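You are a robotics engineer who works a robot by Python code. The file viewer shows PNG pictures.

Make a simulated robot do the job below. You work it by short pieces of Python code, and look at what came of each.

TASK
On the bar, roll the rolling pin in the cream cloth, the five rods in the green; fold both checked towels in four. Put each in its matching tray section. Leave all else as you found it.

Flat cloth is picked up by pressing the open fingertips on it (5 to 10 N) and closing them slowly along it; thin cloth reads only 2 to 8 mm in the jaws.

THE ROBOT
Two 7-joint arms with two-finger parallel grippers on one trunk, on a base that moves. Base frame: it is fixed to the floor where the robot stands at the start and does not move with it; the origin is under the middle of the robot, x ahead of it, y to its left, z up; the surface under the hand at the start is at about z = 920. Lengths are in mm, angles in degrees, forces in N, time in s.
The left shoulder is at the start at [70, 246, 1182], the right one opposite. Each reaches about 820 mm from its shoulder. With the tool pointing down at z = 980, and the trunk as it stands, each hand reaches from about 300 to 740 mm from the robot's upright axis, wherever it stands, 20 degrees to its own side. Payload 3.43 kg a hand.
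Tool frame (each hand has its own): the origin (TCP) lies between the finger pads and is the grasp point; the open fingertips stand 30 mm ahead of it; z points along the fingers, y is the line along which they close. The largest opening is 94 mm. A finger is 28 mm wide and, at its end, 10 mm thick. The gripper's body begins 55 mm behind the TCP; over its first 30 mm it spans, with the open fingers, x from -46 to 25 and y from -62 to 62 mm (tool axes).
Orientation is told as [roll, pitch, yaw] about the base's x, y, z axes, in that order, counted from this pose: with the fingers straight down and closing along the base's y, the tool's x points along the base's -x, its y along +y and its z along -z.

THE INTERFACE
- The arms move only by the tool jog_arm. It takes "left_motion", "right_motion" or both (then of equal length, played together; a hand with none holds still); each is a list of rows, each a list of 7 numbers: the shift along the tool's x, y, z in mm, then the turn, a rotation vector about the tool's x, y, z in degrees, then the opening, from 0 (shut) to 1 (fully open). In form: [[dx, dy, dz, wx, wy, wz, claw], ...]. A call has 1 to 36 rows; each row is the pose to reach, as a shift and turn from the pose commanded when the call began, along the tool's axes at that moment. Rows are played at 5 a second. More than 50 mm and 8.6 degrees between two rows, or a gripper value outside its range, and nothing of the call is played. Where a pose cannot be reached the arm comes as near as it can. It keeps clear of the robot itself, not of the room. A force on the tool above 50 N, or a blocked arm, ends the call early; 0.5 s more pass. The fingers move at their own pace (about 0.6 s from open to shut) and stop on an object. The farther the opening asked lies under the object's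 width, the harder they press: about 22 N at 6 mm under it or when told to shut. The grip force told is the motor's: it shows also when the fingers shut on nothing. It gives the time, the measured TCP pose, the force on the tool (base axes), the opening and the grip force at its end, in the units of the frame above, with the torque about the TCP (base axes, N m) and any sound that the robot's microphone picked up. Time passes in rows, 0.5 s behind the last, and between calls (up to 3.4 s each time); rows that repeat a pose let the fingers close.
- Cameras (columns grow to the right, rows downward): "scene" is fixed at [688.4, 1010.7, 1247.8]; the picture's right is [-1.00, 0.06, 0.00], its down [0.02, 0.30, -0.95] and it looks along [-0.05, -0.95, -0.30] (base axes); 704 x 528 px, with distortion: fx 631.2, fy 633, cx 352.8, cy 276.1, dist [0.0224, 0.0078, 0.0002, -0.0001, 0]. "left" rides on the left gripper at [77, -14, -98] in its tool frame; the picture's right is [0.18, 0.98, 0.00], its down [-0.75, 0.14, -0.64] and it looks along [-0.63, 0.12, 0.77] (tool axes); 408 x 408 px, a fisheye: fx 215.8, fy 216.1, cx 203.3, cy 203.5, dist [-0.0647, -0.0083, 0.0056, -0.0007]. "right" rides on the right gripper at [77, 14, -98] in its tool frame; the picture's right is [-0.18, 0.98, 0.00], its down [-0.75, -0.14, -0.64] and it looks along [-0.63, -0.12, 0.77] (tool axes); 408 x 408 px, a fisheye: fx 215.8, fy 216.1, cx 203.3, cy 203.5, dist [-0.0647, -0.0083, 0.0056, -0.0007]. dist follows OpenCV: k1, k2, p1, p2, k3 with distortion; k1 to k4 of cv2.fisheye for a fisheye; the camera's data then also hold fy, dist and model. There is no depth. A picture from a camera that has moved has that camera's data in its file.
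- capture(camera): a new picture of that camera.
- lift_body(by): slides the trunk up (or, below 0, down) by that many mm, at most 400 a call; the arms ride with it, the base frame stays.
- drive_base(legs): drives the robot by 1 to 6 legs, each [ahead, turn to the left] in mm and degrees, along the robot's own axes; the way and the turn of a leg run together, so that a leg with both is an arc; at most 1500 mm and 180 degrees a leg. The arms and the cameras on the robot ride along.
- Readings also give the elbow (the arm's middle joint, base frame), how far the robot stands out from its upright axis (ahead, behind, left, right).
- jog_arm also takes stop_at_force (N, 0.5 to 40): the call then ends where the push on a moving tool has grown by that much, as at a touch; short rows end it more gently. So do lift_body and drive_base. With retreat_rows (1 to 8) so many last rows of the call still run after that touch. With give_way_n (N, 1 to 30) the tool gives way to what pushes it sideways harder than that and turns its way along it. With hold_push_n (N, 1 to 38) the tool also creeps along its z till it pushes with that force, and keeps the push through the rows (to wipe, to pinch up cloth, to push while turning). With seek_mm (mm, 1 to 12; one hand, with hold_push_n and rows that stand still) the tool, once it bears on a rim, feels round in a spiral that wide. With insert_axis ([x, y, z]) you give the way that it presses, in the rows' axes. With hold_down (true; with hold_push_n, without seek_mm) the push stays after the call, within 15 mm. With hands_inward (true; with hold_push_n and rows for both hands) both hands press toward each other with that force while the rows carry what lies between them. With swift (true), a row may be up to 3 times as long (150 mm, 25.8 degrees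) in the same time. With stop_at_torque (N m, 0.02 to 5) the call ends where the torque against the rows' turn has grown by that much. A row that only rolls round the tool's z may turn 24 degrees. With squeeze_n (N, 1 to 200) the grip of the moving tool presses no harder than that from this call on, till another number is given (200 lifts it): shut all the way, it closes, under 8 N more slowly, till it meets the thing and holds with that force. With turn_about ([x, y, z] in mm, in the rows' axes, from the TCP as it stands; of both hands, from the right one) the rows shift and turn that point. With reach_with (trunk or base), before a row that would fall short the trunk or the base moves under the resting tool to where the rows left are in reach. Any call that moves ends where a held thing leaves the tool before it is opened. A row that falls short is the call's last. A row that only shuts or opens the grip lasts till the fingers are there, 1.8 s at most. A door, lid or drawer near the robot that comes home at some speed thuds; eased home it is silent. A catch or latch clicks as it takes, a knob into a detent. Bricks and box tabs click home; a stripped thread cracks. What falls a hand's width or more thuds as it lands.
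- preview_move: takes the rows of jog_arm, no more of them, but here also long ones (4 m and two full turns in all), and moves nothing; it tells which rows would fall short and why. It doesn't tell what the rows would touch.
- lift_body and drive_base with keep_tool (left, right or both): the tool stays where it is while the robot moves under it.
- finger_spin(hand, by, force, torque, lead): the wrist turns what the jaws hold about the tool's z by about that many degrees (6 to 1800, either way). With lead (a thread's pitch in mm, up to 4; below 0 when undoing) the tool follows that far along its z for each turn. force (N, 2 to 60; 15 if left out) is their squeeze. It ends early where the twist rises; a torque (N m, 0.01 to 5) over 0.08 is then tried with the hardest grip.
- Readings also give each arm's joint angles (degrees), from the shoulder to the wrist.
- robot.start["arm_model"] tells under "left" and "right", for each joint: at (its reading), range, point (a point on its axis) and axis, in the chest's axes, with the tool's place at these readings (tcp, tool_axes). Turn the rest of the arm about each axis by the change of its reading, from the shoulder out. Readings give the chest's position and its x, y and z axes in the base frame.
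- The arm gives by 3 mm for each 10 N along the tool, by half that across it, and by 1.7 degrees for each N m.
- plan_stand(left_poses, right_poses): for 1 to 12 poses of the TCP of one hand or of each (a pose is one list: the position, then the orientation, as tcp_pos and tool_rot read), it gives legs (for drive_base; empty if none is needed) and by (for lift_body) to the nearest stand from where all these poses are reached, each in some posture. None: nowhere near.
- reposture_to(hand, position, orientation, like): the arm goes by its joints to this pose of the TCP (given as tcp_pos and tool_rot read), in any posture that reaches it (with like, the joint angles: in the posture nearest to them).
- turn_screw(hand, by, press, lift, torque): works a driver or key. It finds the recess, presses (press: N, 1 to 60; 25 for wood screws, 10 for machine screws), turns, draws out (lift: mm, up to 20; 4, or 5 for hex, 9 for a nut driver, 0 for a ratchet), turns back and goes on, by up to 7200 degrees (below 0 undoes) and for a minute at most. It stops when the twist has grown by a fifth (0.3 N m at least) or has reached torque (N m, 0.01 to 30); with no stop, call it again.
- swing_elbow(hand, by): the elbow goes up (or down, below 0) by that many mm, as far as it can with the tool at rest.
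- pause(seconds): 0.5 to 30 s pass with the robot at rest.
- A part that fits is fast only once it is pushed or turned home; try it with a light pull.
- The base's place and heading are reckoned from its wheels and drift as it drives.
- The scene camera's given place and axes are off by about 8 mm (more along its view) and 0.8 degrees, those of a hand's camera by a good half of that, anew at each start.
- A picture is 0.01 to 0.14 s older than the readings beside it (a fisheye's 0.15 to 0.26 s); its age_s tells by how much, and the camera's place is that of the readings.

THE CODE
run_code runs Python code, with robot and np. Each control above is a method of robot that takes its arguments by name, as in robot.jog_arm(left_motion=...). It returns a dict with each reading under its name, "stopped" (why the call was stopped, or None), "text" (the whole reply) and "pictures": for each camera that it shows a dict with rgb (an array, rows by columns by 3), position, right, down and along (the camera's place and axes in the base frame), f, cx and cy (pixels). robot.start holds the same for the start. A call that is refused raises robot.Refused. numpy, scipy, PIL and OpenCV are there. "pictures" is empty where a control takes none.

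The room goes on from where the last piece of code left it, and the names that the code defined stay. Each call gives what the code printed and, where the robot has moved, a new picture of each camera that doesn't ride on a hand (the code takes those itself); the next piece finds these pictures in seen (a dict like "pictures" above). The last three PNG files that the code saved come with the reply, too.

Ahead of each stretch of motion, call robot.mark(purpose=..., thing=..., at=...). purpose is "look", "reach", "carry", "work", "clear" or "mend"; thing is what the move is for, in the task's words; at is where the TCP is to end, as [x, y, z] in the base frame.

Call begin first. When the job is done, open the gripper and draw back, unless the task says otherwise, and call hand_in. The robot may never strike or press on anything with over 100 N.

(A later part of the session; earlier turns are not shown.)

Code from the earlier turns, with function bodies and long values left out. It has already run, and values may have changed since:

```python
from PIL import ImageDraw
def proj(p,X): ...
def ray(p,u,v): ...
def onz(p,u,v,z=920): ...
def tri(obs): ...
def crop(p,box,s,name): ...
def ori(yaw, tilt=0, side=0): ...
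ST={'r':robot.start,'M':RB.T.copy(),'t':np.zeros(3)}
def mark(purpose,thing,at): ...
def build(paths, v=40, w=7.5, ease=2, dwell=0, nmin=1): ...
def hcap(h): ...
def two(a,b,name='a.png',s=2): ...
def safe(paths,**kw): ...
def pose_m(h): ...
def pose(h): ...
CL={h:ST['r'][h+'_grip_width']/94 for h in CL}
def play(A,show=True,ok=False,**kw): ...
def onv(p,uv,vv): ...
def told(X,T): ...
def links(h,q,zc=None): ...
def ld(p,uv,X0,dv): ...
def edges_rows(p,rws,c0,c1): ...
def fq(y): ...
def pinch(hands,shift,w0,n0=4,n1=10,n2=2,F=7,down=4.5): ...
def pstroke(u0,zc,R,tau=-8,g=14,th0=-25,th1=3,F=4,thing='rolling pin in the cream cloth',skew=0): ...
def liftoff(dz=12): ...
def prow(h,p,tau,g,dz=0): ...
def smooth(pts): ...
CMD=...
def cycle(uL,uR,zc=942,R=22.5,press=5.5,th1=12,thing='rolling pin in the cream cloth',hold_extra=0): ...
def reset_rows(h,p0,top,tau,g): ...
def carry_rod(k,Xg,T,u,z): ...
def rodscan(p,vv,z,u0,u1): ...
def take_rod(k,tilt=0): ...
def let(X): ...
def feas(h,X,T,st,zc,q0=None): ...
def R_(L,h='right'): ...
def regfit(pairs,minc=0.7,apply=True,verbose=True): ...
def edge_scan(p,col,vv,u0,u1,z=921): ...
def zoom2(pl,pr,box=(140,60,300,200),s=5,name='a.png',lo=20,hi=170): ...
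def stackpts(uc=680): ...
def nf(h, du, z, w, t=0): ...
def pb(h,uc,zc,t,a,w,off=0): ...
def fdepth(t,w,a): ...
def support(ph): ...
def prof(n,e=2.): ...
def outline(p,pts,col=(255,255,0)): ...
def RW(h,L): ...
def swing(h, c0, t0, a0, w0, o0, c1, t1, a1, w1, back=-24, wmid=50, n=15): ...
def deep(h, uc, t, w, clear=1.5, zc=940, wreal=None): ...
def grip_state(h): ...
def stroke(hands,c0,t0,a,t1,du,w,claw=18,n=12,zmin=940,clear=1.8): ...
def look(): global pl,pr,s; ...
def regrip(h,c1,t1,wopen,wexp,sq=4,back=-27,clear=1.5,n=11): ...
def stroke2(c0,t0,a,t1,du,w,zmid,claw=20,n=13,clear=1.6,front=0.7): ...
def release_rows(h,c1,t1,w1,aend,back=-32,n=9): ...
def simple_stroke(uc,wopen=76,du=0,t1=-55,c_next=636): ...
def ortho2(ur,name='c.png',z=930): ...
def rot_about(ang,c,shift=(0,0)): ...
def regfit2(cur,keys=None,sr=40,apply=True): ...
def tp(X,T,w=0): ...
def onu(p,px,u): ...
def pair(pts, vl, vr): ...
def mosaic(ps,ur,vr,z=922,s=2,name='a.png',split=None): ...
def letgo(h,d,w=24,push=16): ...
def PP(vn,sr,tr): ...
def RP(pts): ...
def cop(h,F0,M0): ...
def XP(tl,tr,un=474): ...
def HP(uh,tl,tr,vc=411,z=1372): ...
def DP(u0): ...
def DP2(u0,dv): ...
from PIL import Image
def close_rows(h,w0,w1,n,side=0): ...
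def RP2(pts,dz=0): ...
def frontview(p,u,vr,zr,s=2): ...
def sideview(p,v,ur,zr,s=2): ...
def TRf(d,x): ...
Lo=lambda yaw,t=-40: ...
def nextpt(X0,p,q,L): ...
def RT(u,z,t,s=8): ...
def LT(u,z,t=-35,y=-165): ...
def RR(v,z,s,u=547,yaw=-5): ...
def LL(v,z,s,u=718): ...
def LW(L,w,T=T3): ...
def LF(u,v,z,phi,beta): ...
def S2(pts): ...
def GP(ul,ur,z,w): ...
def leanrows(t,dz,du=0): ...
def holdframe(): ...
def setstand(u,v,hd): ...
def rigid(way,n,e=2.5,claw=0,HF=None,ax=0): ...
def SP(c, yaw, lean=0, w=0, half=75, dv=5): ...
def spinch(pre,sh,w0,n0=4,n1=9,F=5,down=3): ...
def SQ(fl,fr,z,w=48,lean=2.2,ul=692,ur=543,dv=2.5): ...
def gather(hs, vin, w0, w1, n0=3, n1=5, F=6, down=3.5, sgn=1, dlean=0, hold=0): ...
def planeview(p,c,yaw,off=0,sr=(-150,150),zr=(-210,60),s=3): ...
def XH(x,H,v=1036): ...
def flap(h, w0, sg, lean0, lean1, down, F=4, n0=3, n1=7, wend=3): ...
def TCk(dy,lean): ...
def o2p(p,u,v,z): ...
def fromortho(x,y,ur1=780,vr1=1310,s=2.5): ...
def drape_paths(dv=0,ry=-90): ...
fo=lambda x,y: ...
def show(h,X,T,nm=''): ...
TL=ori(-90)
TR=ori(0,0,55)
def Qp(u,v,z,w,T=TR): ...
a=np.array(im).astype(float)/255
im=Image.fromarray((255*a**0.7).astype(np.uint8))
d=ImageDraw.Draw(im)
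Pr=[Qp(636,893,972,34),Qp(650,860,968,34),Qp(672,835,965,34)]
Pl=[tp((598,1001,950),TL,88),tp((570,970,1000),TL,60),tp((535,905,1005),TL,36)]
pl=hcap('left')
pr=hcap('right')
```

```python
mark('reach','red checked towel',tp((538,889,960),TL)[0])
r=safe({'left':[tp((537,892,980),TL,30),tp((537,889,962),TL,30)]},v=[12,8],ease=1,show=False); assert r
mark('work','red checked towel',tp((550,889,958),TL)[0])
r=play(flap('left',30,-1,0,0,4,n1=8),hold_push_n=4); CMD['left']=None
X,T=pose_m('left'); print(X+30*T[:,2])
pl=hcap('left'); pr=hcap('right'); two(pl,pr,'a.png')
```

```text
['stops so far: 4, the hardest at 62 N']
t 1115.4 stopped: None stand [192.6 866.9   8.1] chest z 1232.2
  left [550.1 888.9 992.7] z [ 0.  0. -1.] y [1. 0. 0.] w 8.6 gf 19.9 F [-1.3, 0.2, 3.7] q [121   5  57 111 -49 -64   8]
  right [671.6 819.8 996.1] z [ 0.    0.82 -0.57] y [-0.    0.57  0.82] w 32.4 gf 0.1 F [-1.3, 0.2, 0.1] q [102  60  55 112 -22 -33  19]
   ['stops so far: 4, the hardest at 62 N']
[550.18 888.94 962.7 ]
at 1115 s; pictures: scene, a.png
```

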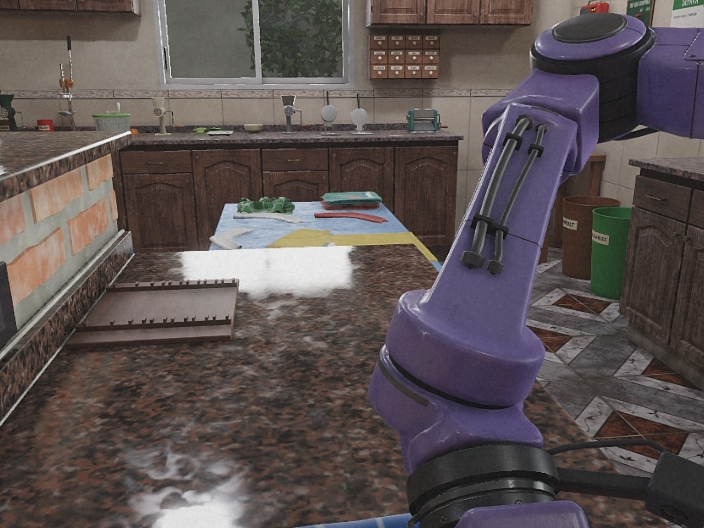

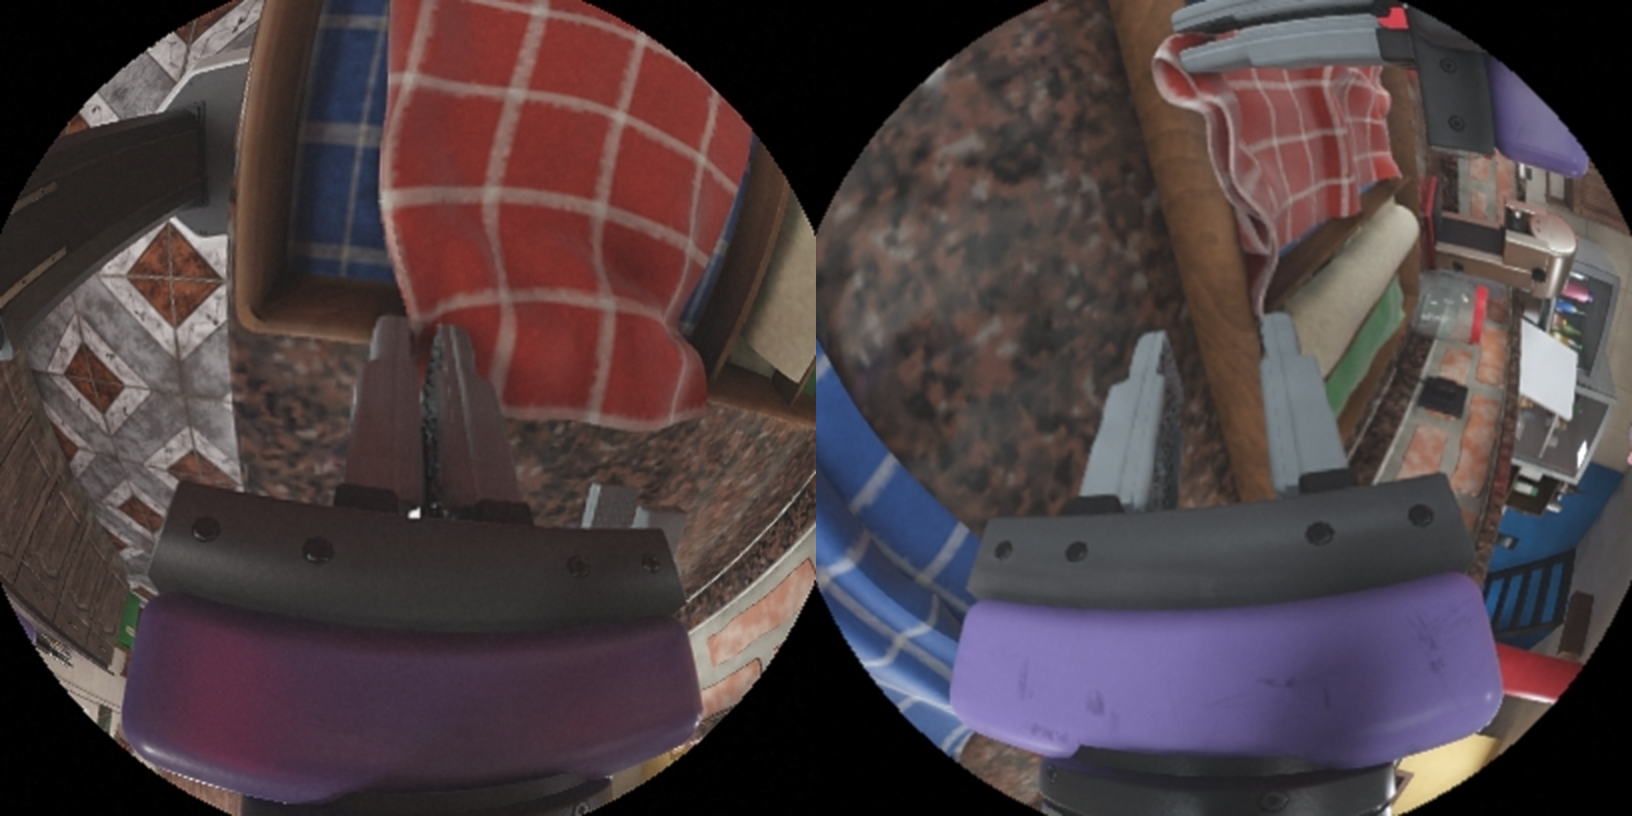

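```python
CL['left']=0
Pl=[tp((548,885,975),ori(-90,0,-3)),tp((535,855,1000),ori(-90,0,-15))]
mark('work','red checked towel',Pl[-1][0])
r=safe({'left':Pl},v=[6,9],w=3,ease=1)
pl=hcap('left'); pr=hcap('right'); two(pl,pr,'a.png'); crop(pr,(130,0,290,200),6,'b.png')
```

```text
t 1117.5 stopped: None stand [192.6 866.9   8.1] chest z 1232.2
  left [ 536.1  863.1 1027.8] z [-0.01 -0.25 -0.97] y [ 1.   -0.   -0.01] w 2.6 gf 6.6 F [1.2, -0.1, -0.4] q [121  14  62 117 -52 -54   4]
  right [672.  819.8 995.9] z [ 0.    0.82 -0.57] y [-0.    0.57  0.82] w 32.4 gf 0.1 F [-1.4, 0.0, 0.1] q [102  60  55 112 -22 -33  19]
   ['stops so far: 4, the hardest at 62 N']
at 1118 s; pictures: scene, a.png, b.png
```

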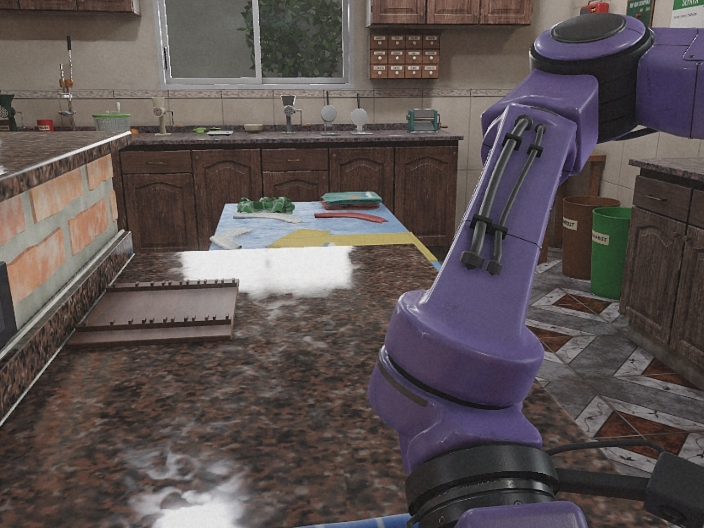

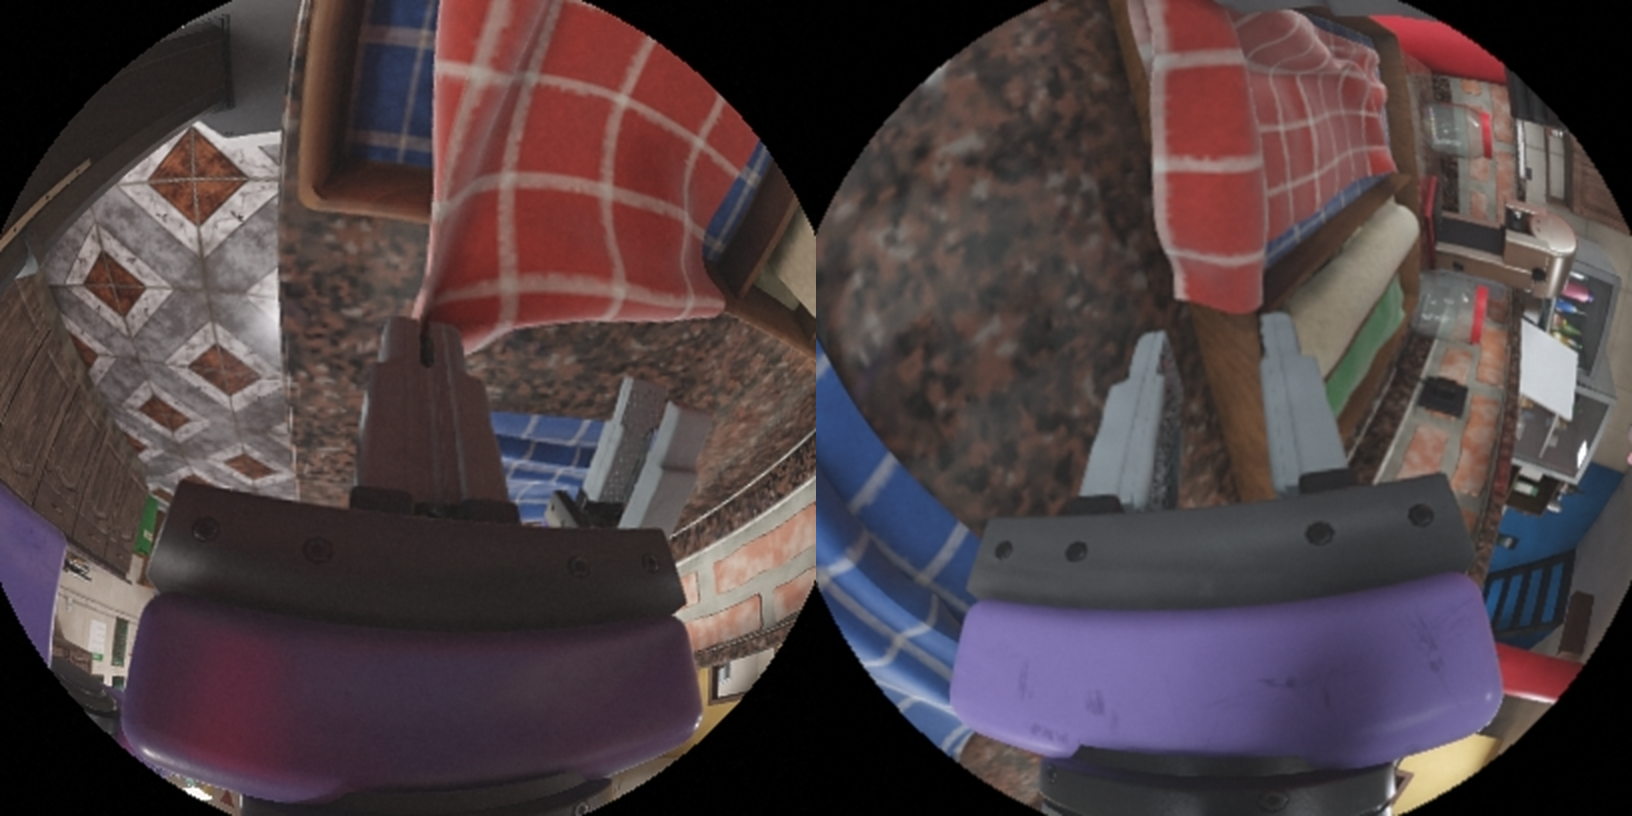

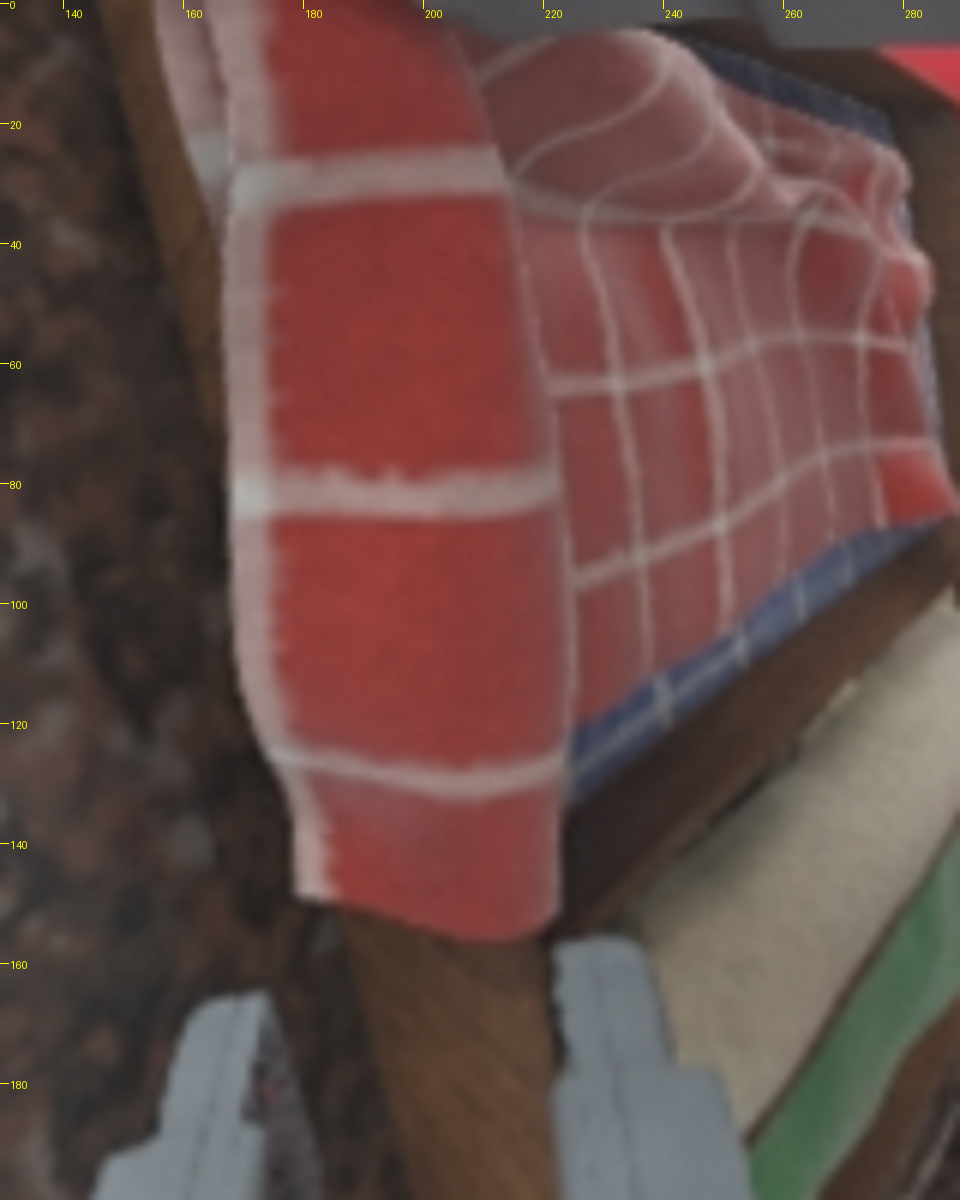

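```python
pl=hcap('left'); pr=hcap('right'); print(ST['r']['left_grip_width'],ST['r']['left_finger_force'])
crop(pl,(200,80,380,190),7,'a.png')
top={}
for nm,a,b in [('5',(254,143),(213,28)),('6',(309,146),(221,81)),('7',(345,151),(223,127))]:
    Pp,res=tri([(pl,*a),(pr,*b)]); top[nm]=Pp; print(nm,np.round(Pp,1),res)
o=pr['position']
for nm,px in [('5',(170,31)),('6',(171,82)),('7',(176,126))]:
    d=ray(pr,*px); w=top[nm]-o; b=d@w; 
    for L in (41,43):
        disc=b*b-(w@w-L*L)
        print(nm,L,[np.round(o+(b+s*np.sqrt(max(disc,0)))*d,0) for s in(-1,1)],round(disc))
print([np.round(onz(pr,180,148,z)) for z in (925,935,945)])
```

```text
2.6 6.6
5 [566.  881.4 984.3] [array([0.7, 0.1]), array([-0.3, -0.5])]
6 [611.4 888.2 978.1] [array([0.3, 0.2]), array([-0.3, -0.3])]
7 [654.2 892.6 970.7] [array([-0.3, -0.2]), array([0.3, 0.3])]
5 41 [array([568., 841., 981.]), array([558., 883., 944.])] 816
5 43 [array([569., 838., 983.]), array([558., 885., 942.])] 984
6 41 [array([603., 851., 963.]), array([606., 875., 940.])] 286
6 43 [array([603., 848., 966.]), array([607., 878., 937.])] 454
7 41 [array([642., 861., 947.]), array([647., 873., 935.])] 74
7 43 [array([640., 857., 952.]), array([649., 878., 931.])] 242
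[array([675., 881., 925.]), array([669., 871., 935.]), array([663., 862., 945.])]
at 1118 s; pictures: a.png
```

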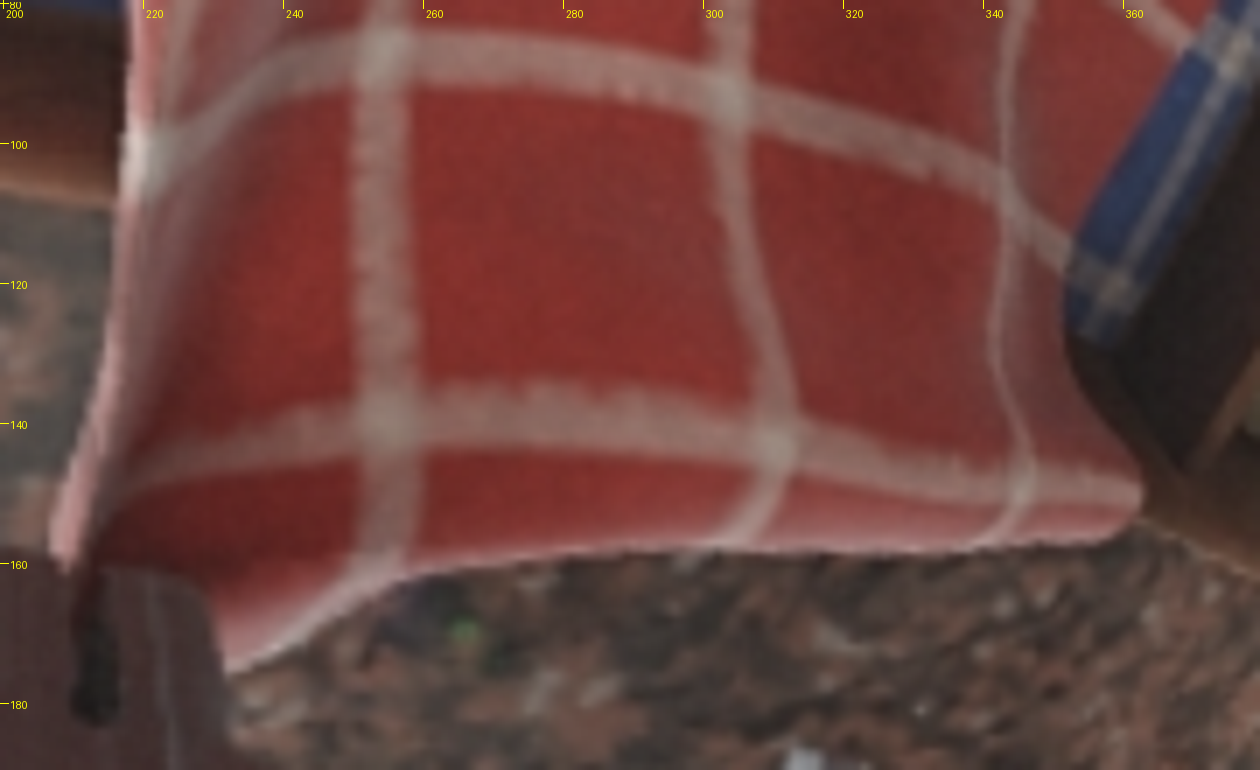

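```python
TR=ori(0,0,58)
Pr=[Qp(640,838,945,36,TR),Qp(620,852,933,36,TR),Qp(620,880,934,36,TR),Qp(636,882,942,36,TR)]
Pl=[tp((535,855,1000),ori(-90,0,-22)),tp((535,855,1000),ori(-90,0,-28)),tp((535,855,1000),ori(-90,0,-28)),tp((535,855,1000),ori(-90,0,-28))]
mark('reach','red checked towel',Pr[-1][0])
r=safe({'right':Pr,'left':Pl},v=[14,10,8,7],w=4,ease=1)
pl=hcap('left'); pr=hcap('right'); two(pl,pr,'a.png'); crop(pr,(120,40,280,240),6,'b.png')
```

```text
t 1120.8 stopped: None stand [192.6 866.9   8.1] chest z 1232.0
  left [ 534.4  868.9 1026.1] z [ 0.   -0.47 -0.88] y [ 1. -0.  0.] w 2.6 gf 5.9 F [0.8, -0.4, -0.9] q [115  25  62 123 -61 -42  -2]
  right [636.5 866.5 972.9] z [ 0.    0.85 -0.53] y [0.   0.53 0.85] w 35.6 gf 0.1 F [-1.6, 0.3, 0.0] q [ 95  55  57 116 -26 -21  16]
   ['stops so far: 4, the hardest at 62 N']
at 1121 s; pictures: scene, a.png, b.png
```

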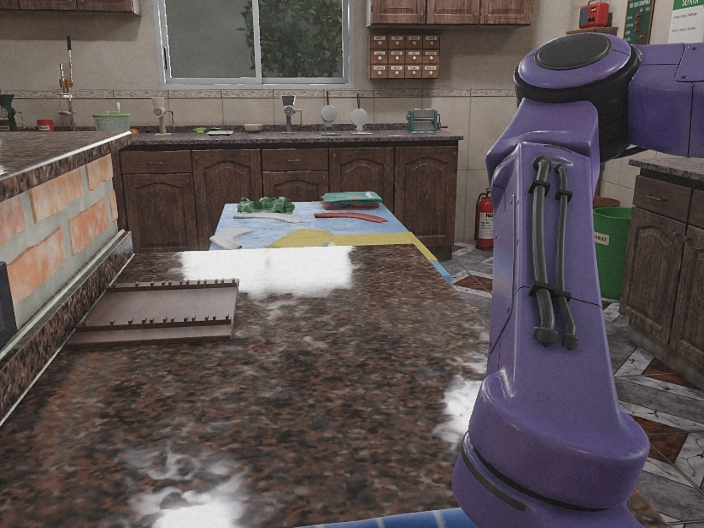

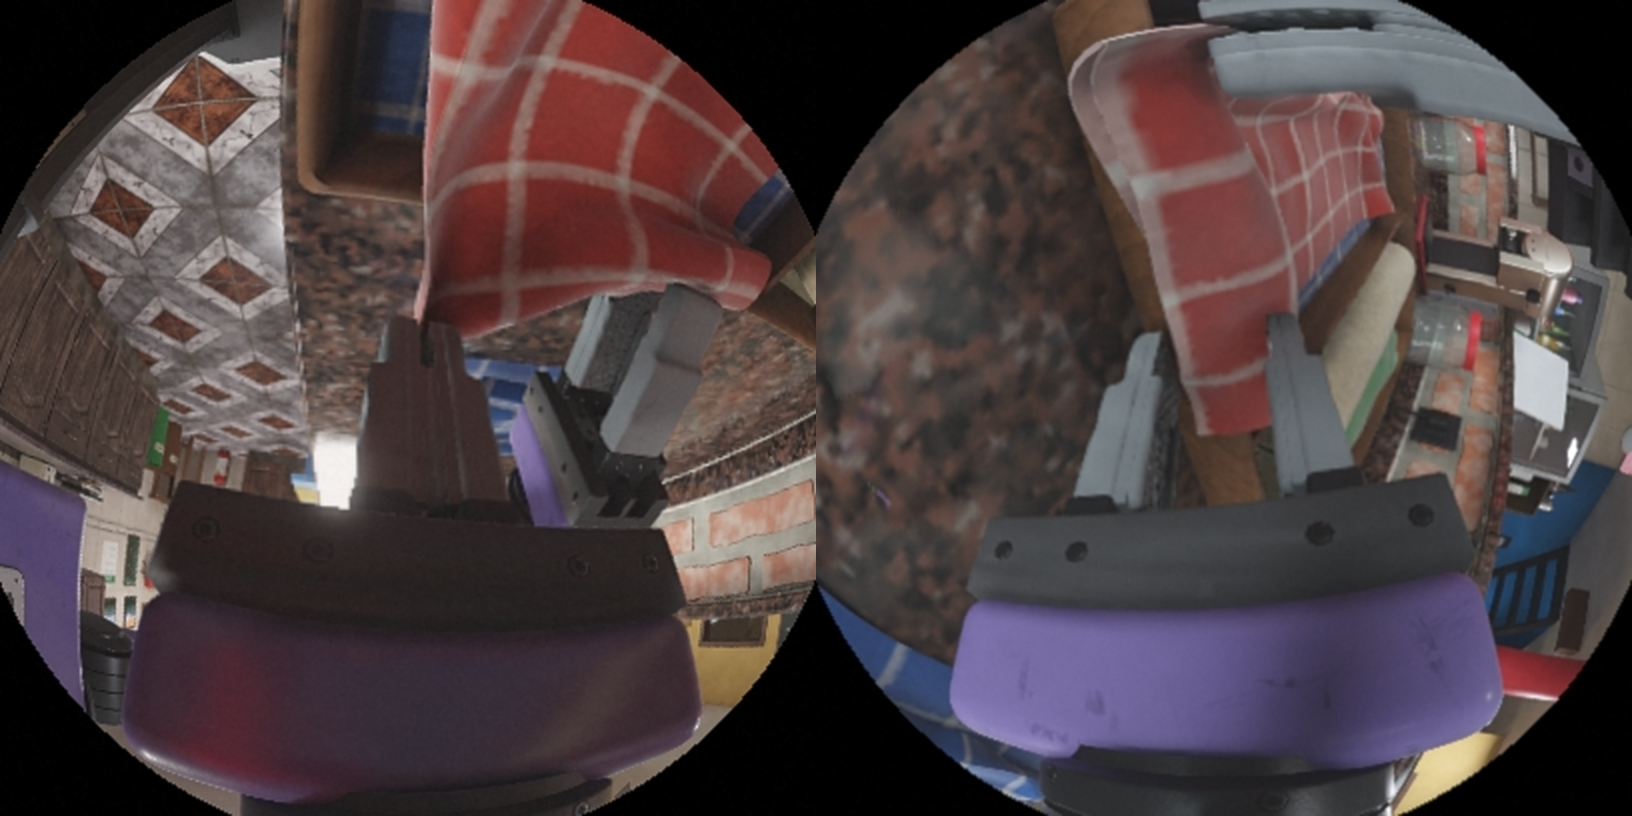

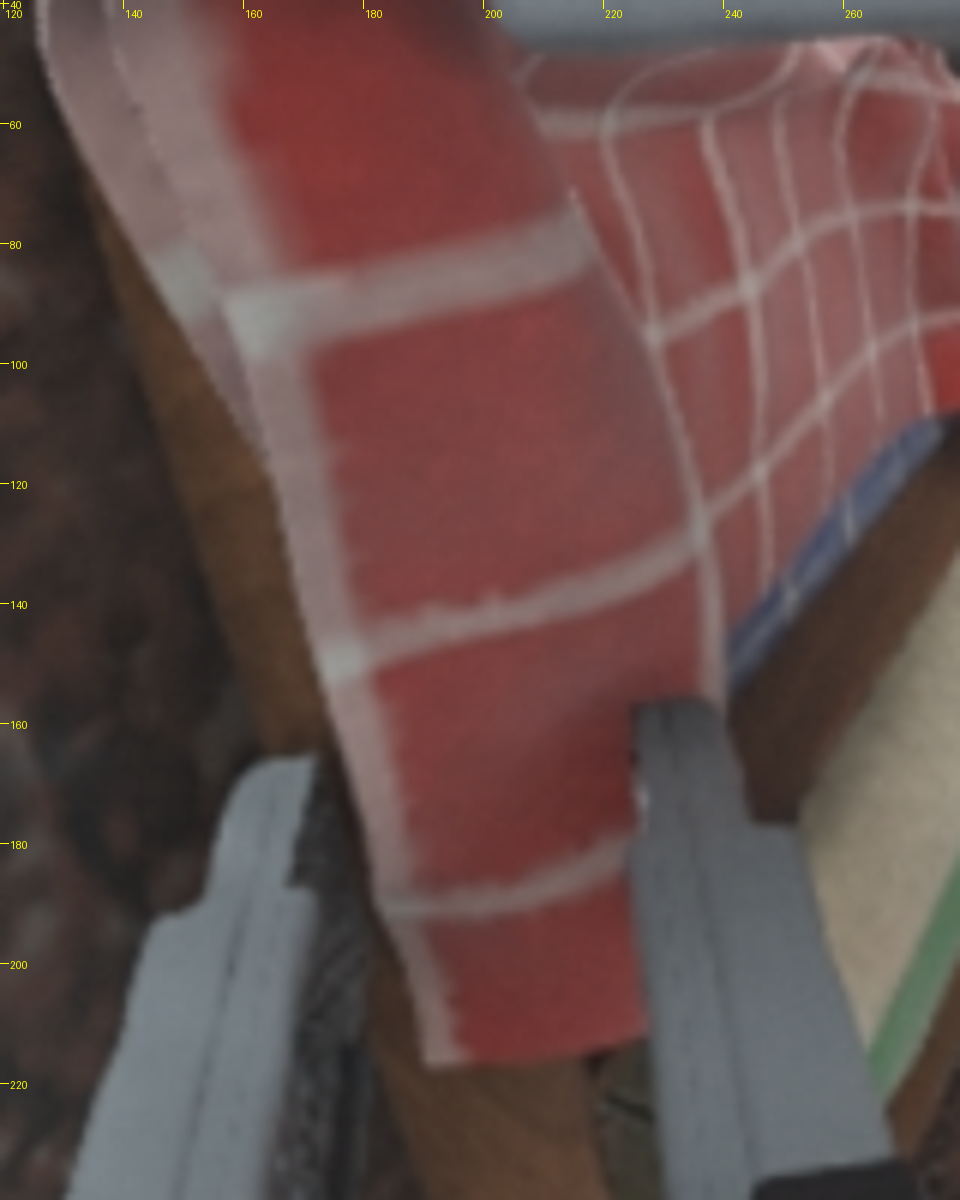

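```python
Pr=[Qp(640,883,955,36,TR),Qp(646,884,966,36,TR)]
mark('reach','red checked towel',Pr[-1][0])
r=safe({'right':Pr},v=6,ease=1)
pl=hcap('left'); pr=hcap('right'); two(pl,pr,'a.png'); crop(pr,(100,60,260,260),6,'b.png'); crop(pl,(220,90,408,240),6,'c.png')
```

```text
t 1122.3 stopped: None stand [192.6 866.9   8.1] chest z 1232.0
  left [ 534.7  869.  1026.2] z [ 0.   -0.47 -0.88] y [ 1. -0.  0.] w 2.6 gf 6.5 F [0.7, -0.3, -0.6] q [115  25  62 123 -61 -42  -2]
  right [645.5 868.1 997.3] z [ 0.    0.85 -0.53] y [0.   0.53 0.85] w 35.6 gf 0.1 F [-1.3, 0.7, -0.3] q [100  55  56 116 -24 -23  19]
   ['stops so far: 4, the hardest at 62 N']
at 1122 s; pictures: scene, a.png, b.png, c.png
```

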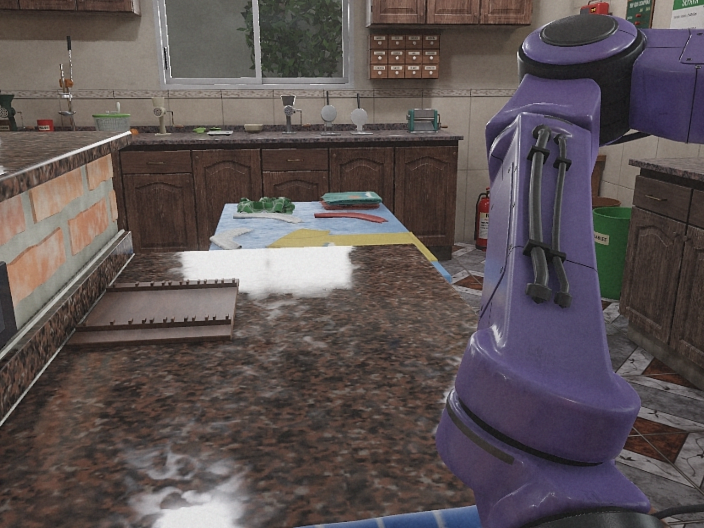

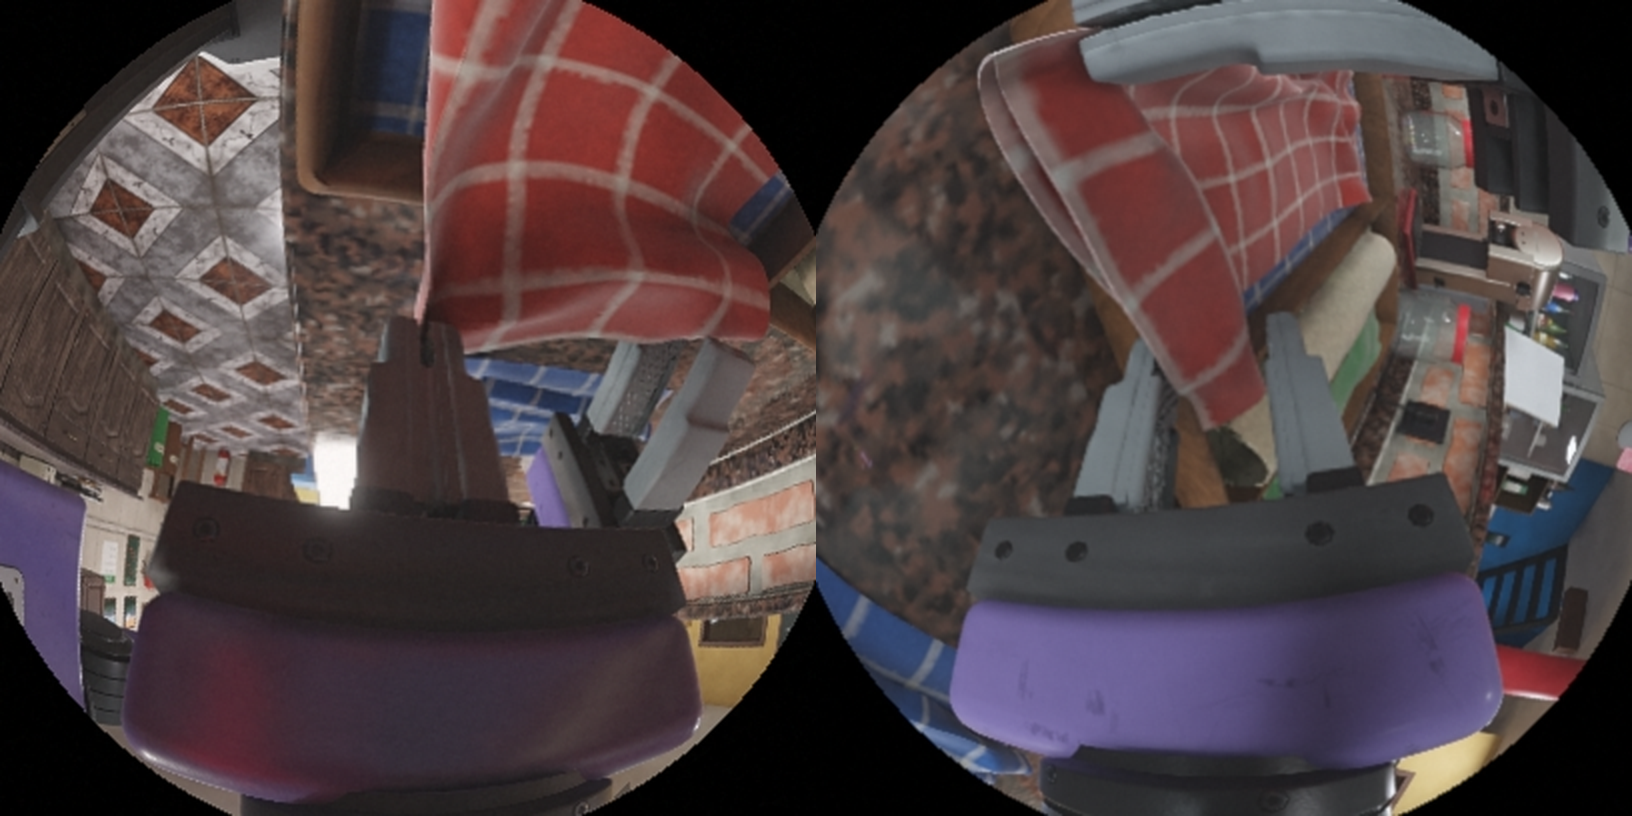

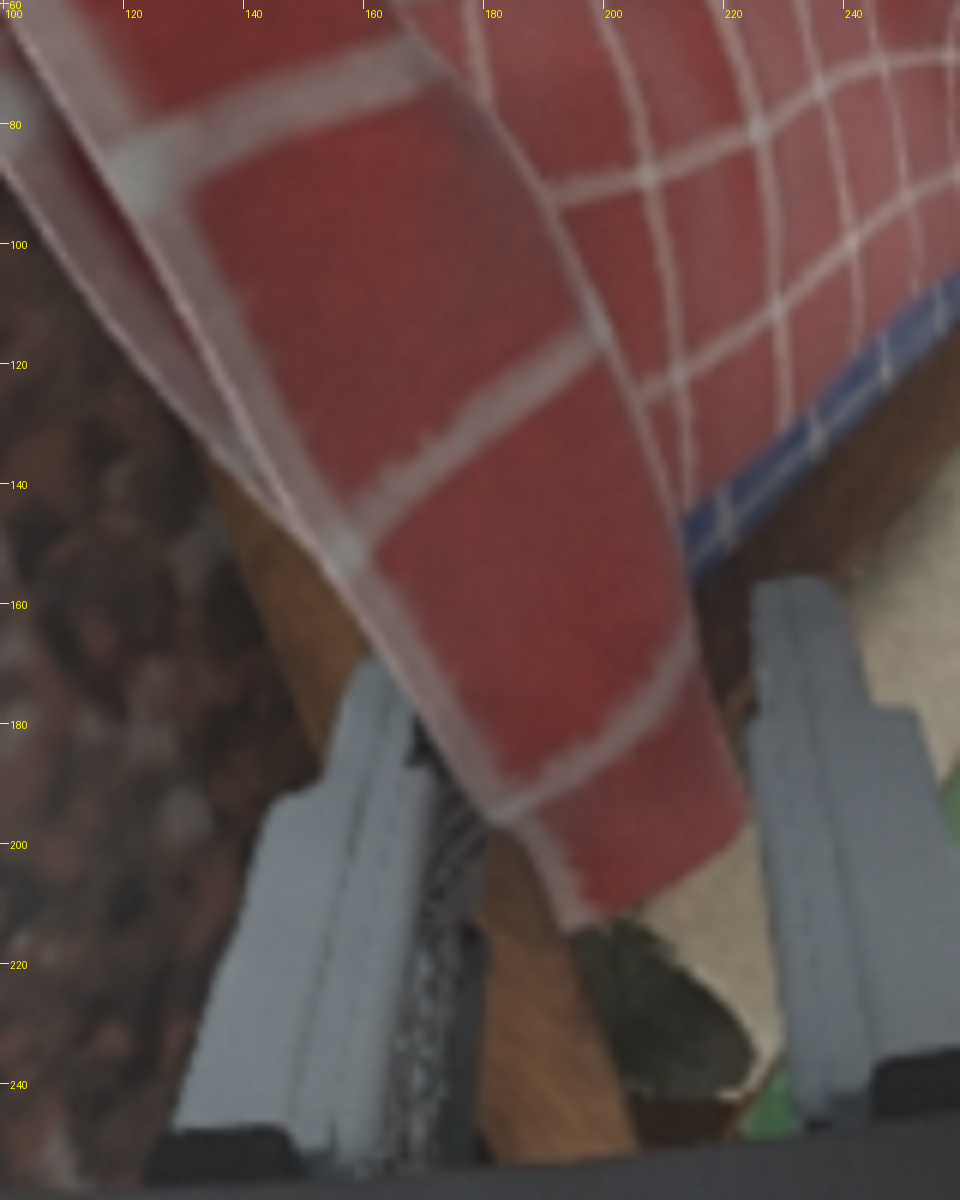

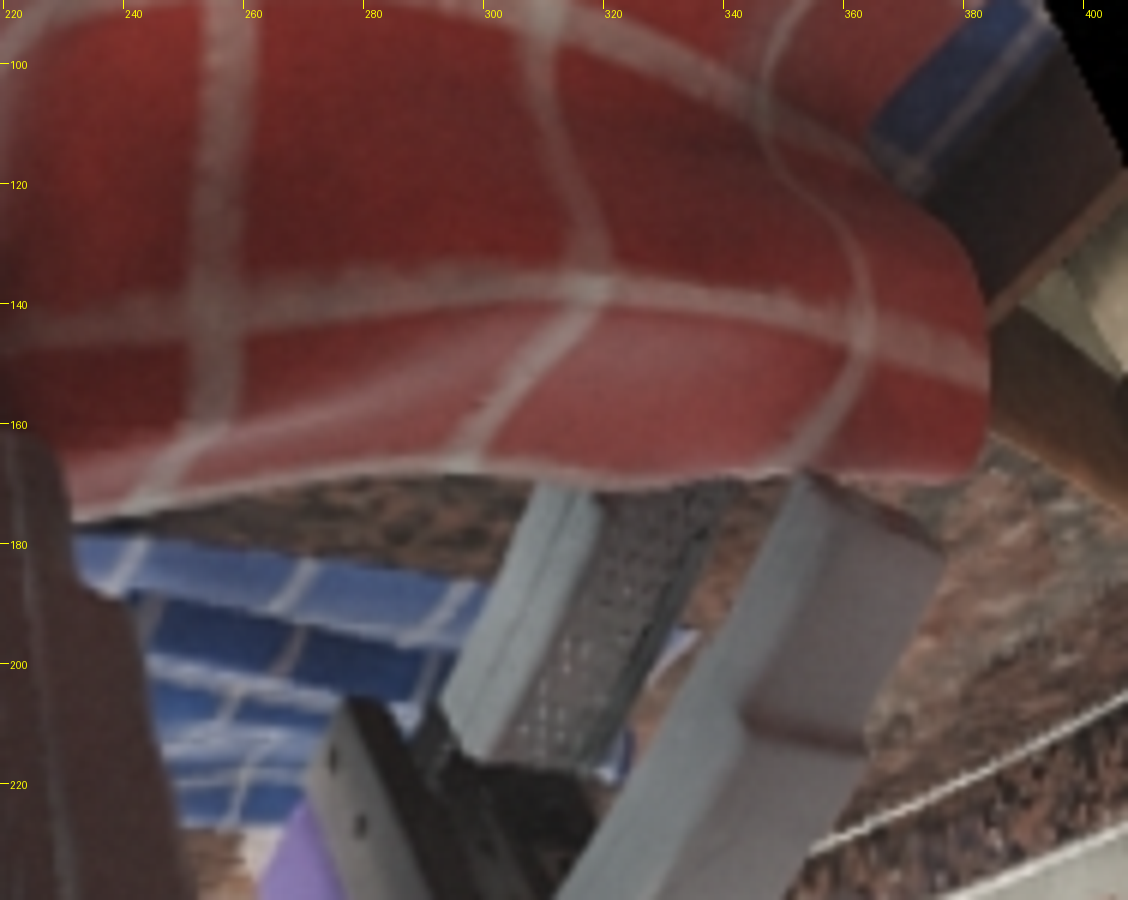

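```python
A=build({'right':[Qp(644,893,970,36,TR)]},v=5,ease=0)
A['right']+=[(lambda a:(a[0],a[1],w/94))(Qp(644,893,970,max(w,5),TR)) for w in (29,22,15,8,0,0,0)]
mark('work','red checked towel',A['right'][-1][0])
r=play(A)
pl=hcap('left'); pr=hcap('right'); two(pl,pr,'b.png')
CL['right']=0
Pr=[tp((662,885,1030),ori(0,0,50))]; Pl=[tp((535,872,1035),ori(-90,0,-28))]
r=safe({'right':Pr,'left':Pl},v=10,ease=1)
pl=hcap('left'); pr=hcap('right'); two(pl,pr,'a.png')
```

```text
t 1124.2 stopped: None stand [192.6 866.9   8.1] chest z 1232.0
  left [ 534.7  869.  1026.2] z [ 0.   -0.47 -0.88] y [ 1. -0.  0.] w 2.6 gf 6.1 F [0.6, -0.5, -0.9] q [115  25  62 123 -61 -42  -2]
  right [644.5 868.8 987.9] z [-0.    0.85 -0.53] y [-0.    0.53  0.85] w 11.0 gf 20.0 F [-1.1, 0.6, 0.4] q [ 98  55  56 115 -24 -22  17]
   ['stops so far: 4, the hardest at 62 N']
t 1126.2 stopped: None stand [192.6 866.9   8.1] chest z 1231.4
  left [ 535.8  886.7 1061.9] z [ 0.01 -0.47 -0.88] y [1.   0.   0.01] w 3.0 gf 6.4 F [5.8, 1.0, -0.5] q [118  30  65 125 -55 -48  -4]
  right [ 660.   862.4 1049.8] z [-0.01  0.76 -0.64] y [0.   0.64 0.76] w 11.0 gf 19.6 F [-5.9, -1.2, -0.6] q [119  50  46 116 -24 -30  34]
   ['stops so far: 4, the hardest at 62 N']
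at 1126 s; pictures: scene, b.png, a.png
```

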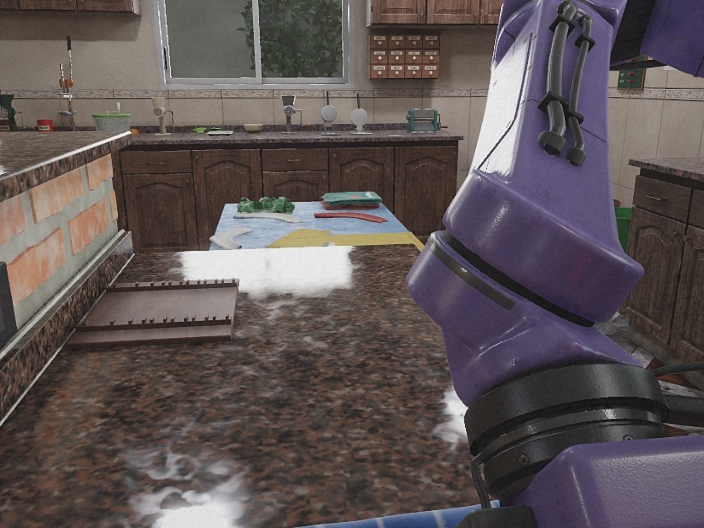

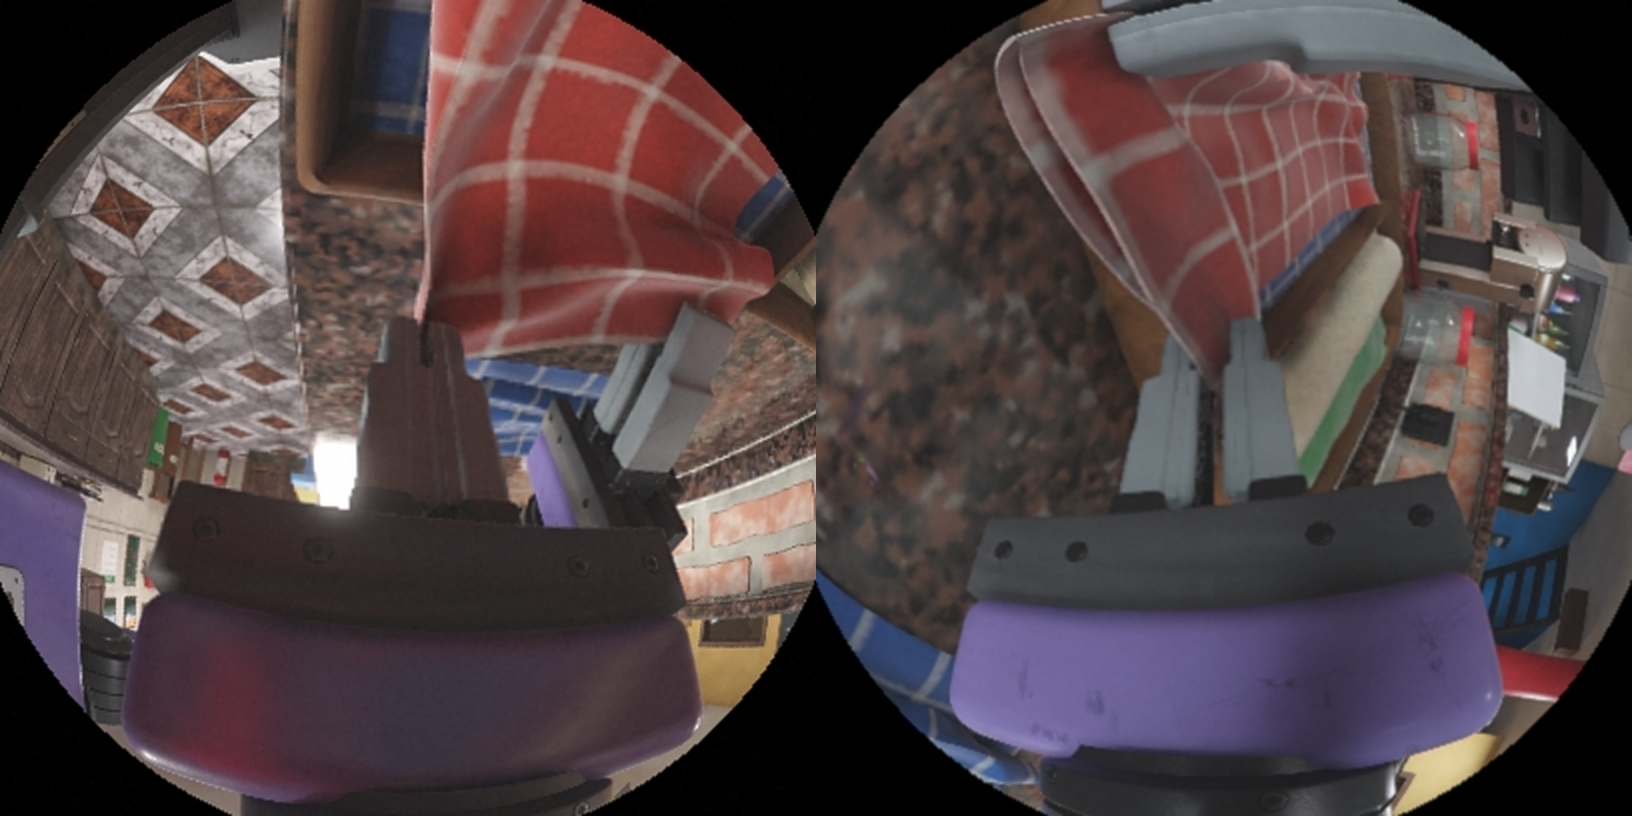

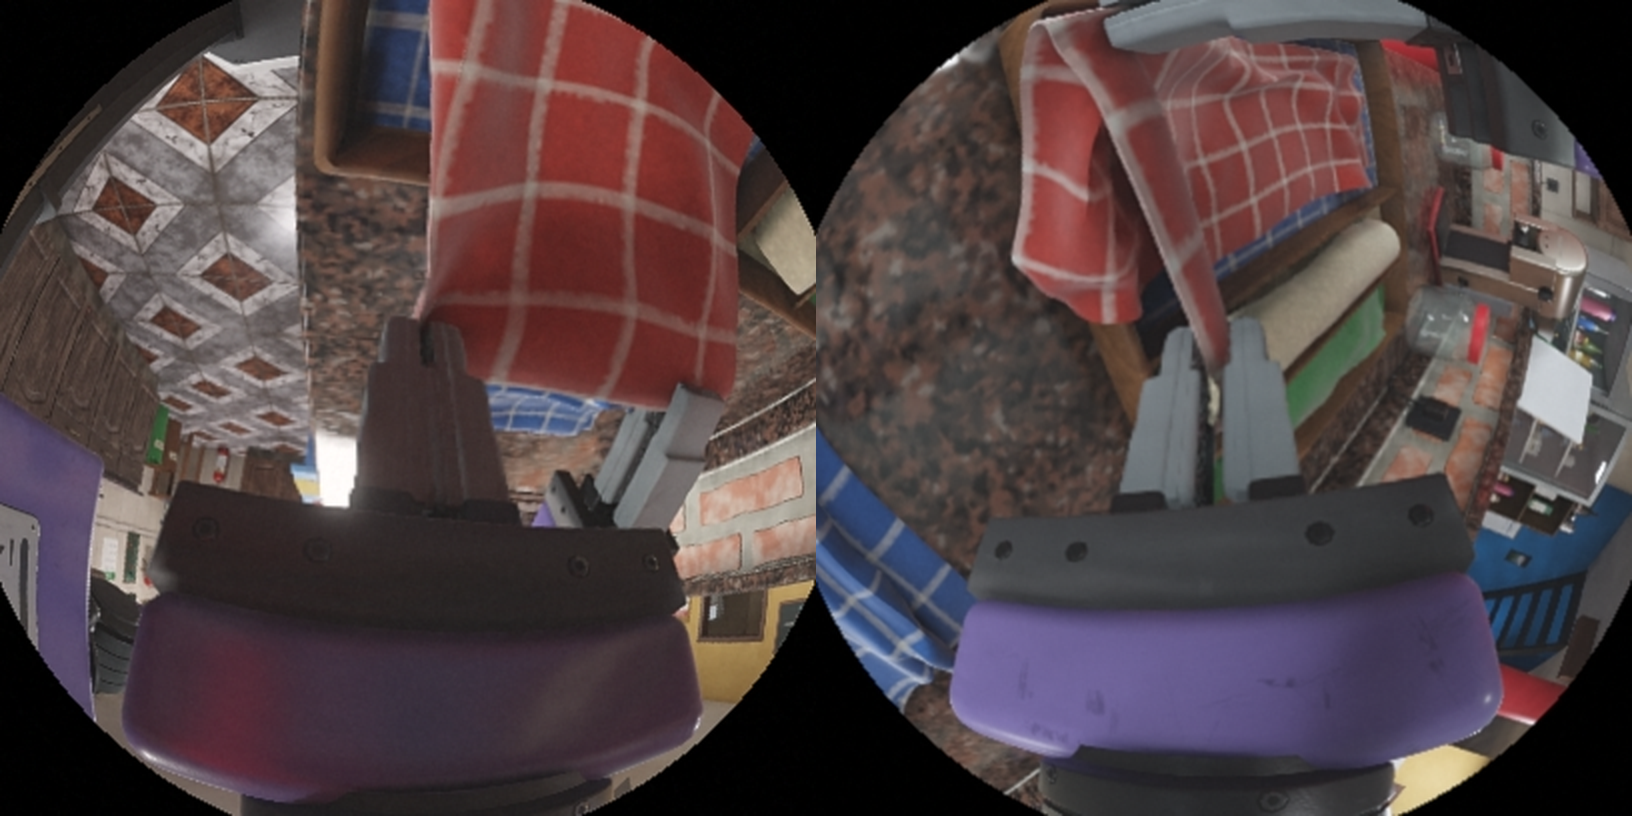

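```python
pr=hcap('right')
crop(pr,(70,0,250,230),6,'a.png')
im=Image.open('a.png').convert('RGB'); a=np.array(im).astype(float)/255; im=Image.fromarray((255*a**0.7).astype(np.uint8)); d=ImageDraw.Draw(im)
for (vv,zz,col) in [(887,957,'cyan'),(900,957,'lime'),(887,920,'yellow')]:
    pts=[proj(pr,np.array([u,vv+0.0,zz])) for u in range(490,720,10)]
    d.line([((p[0]-70)*6,(p[1])*6) for p in pts],fill=col,width=1)
    for u in (525,550,575,600,625,650,675):
        p=proj(pr,np.array([u,vv,zz],float)); d.text(((p[0]-70)*6,(p[1])*6),str(u),fill=col)
im.save('a.png'); print(pr['position'])
```

```text
[ 579.42  793.73 1126.59]
at 1127 s; pictures: a.png
```

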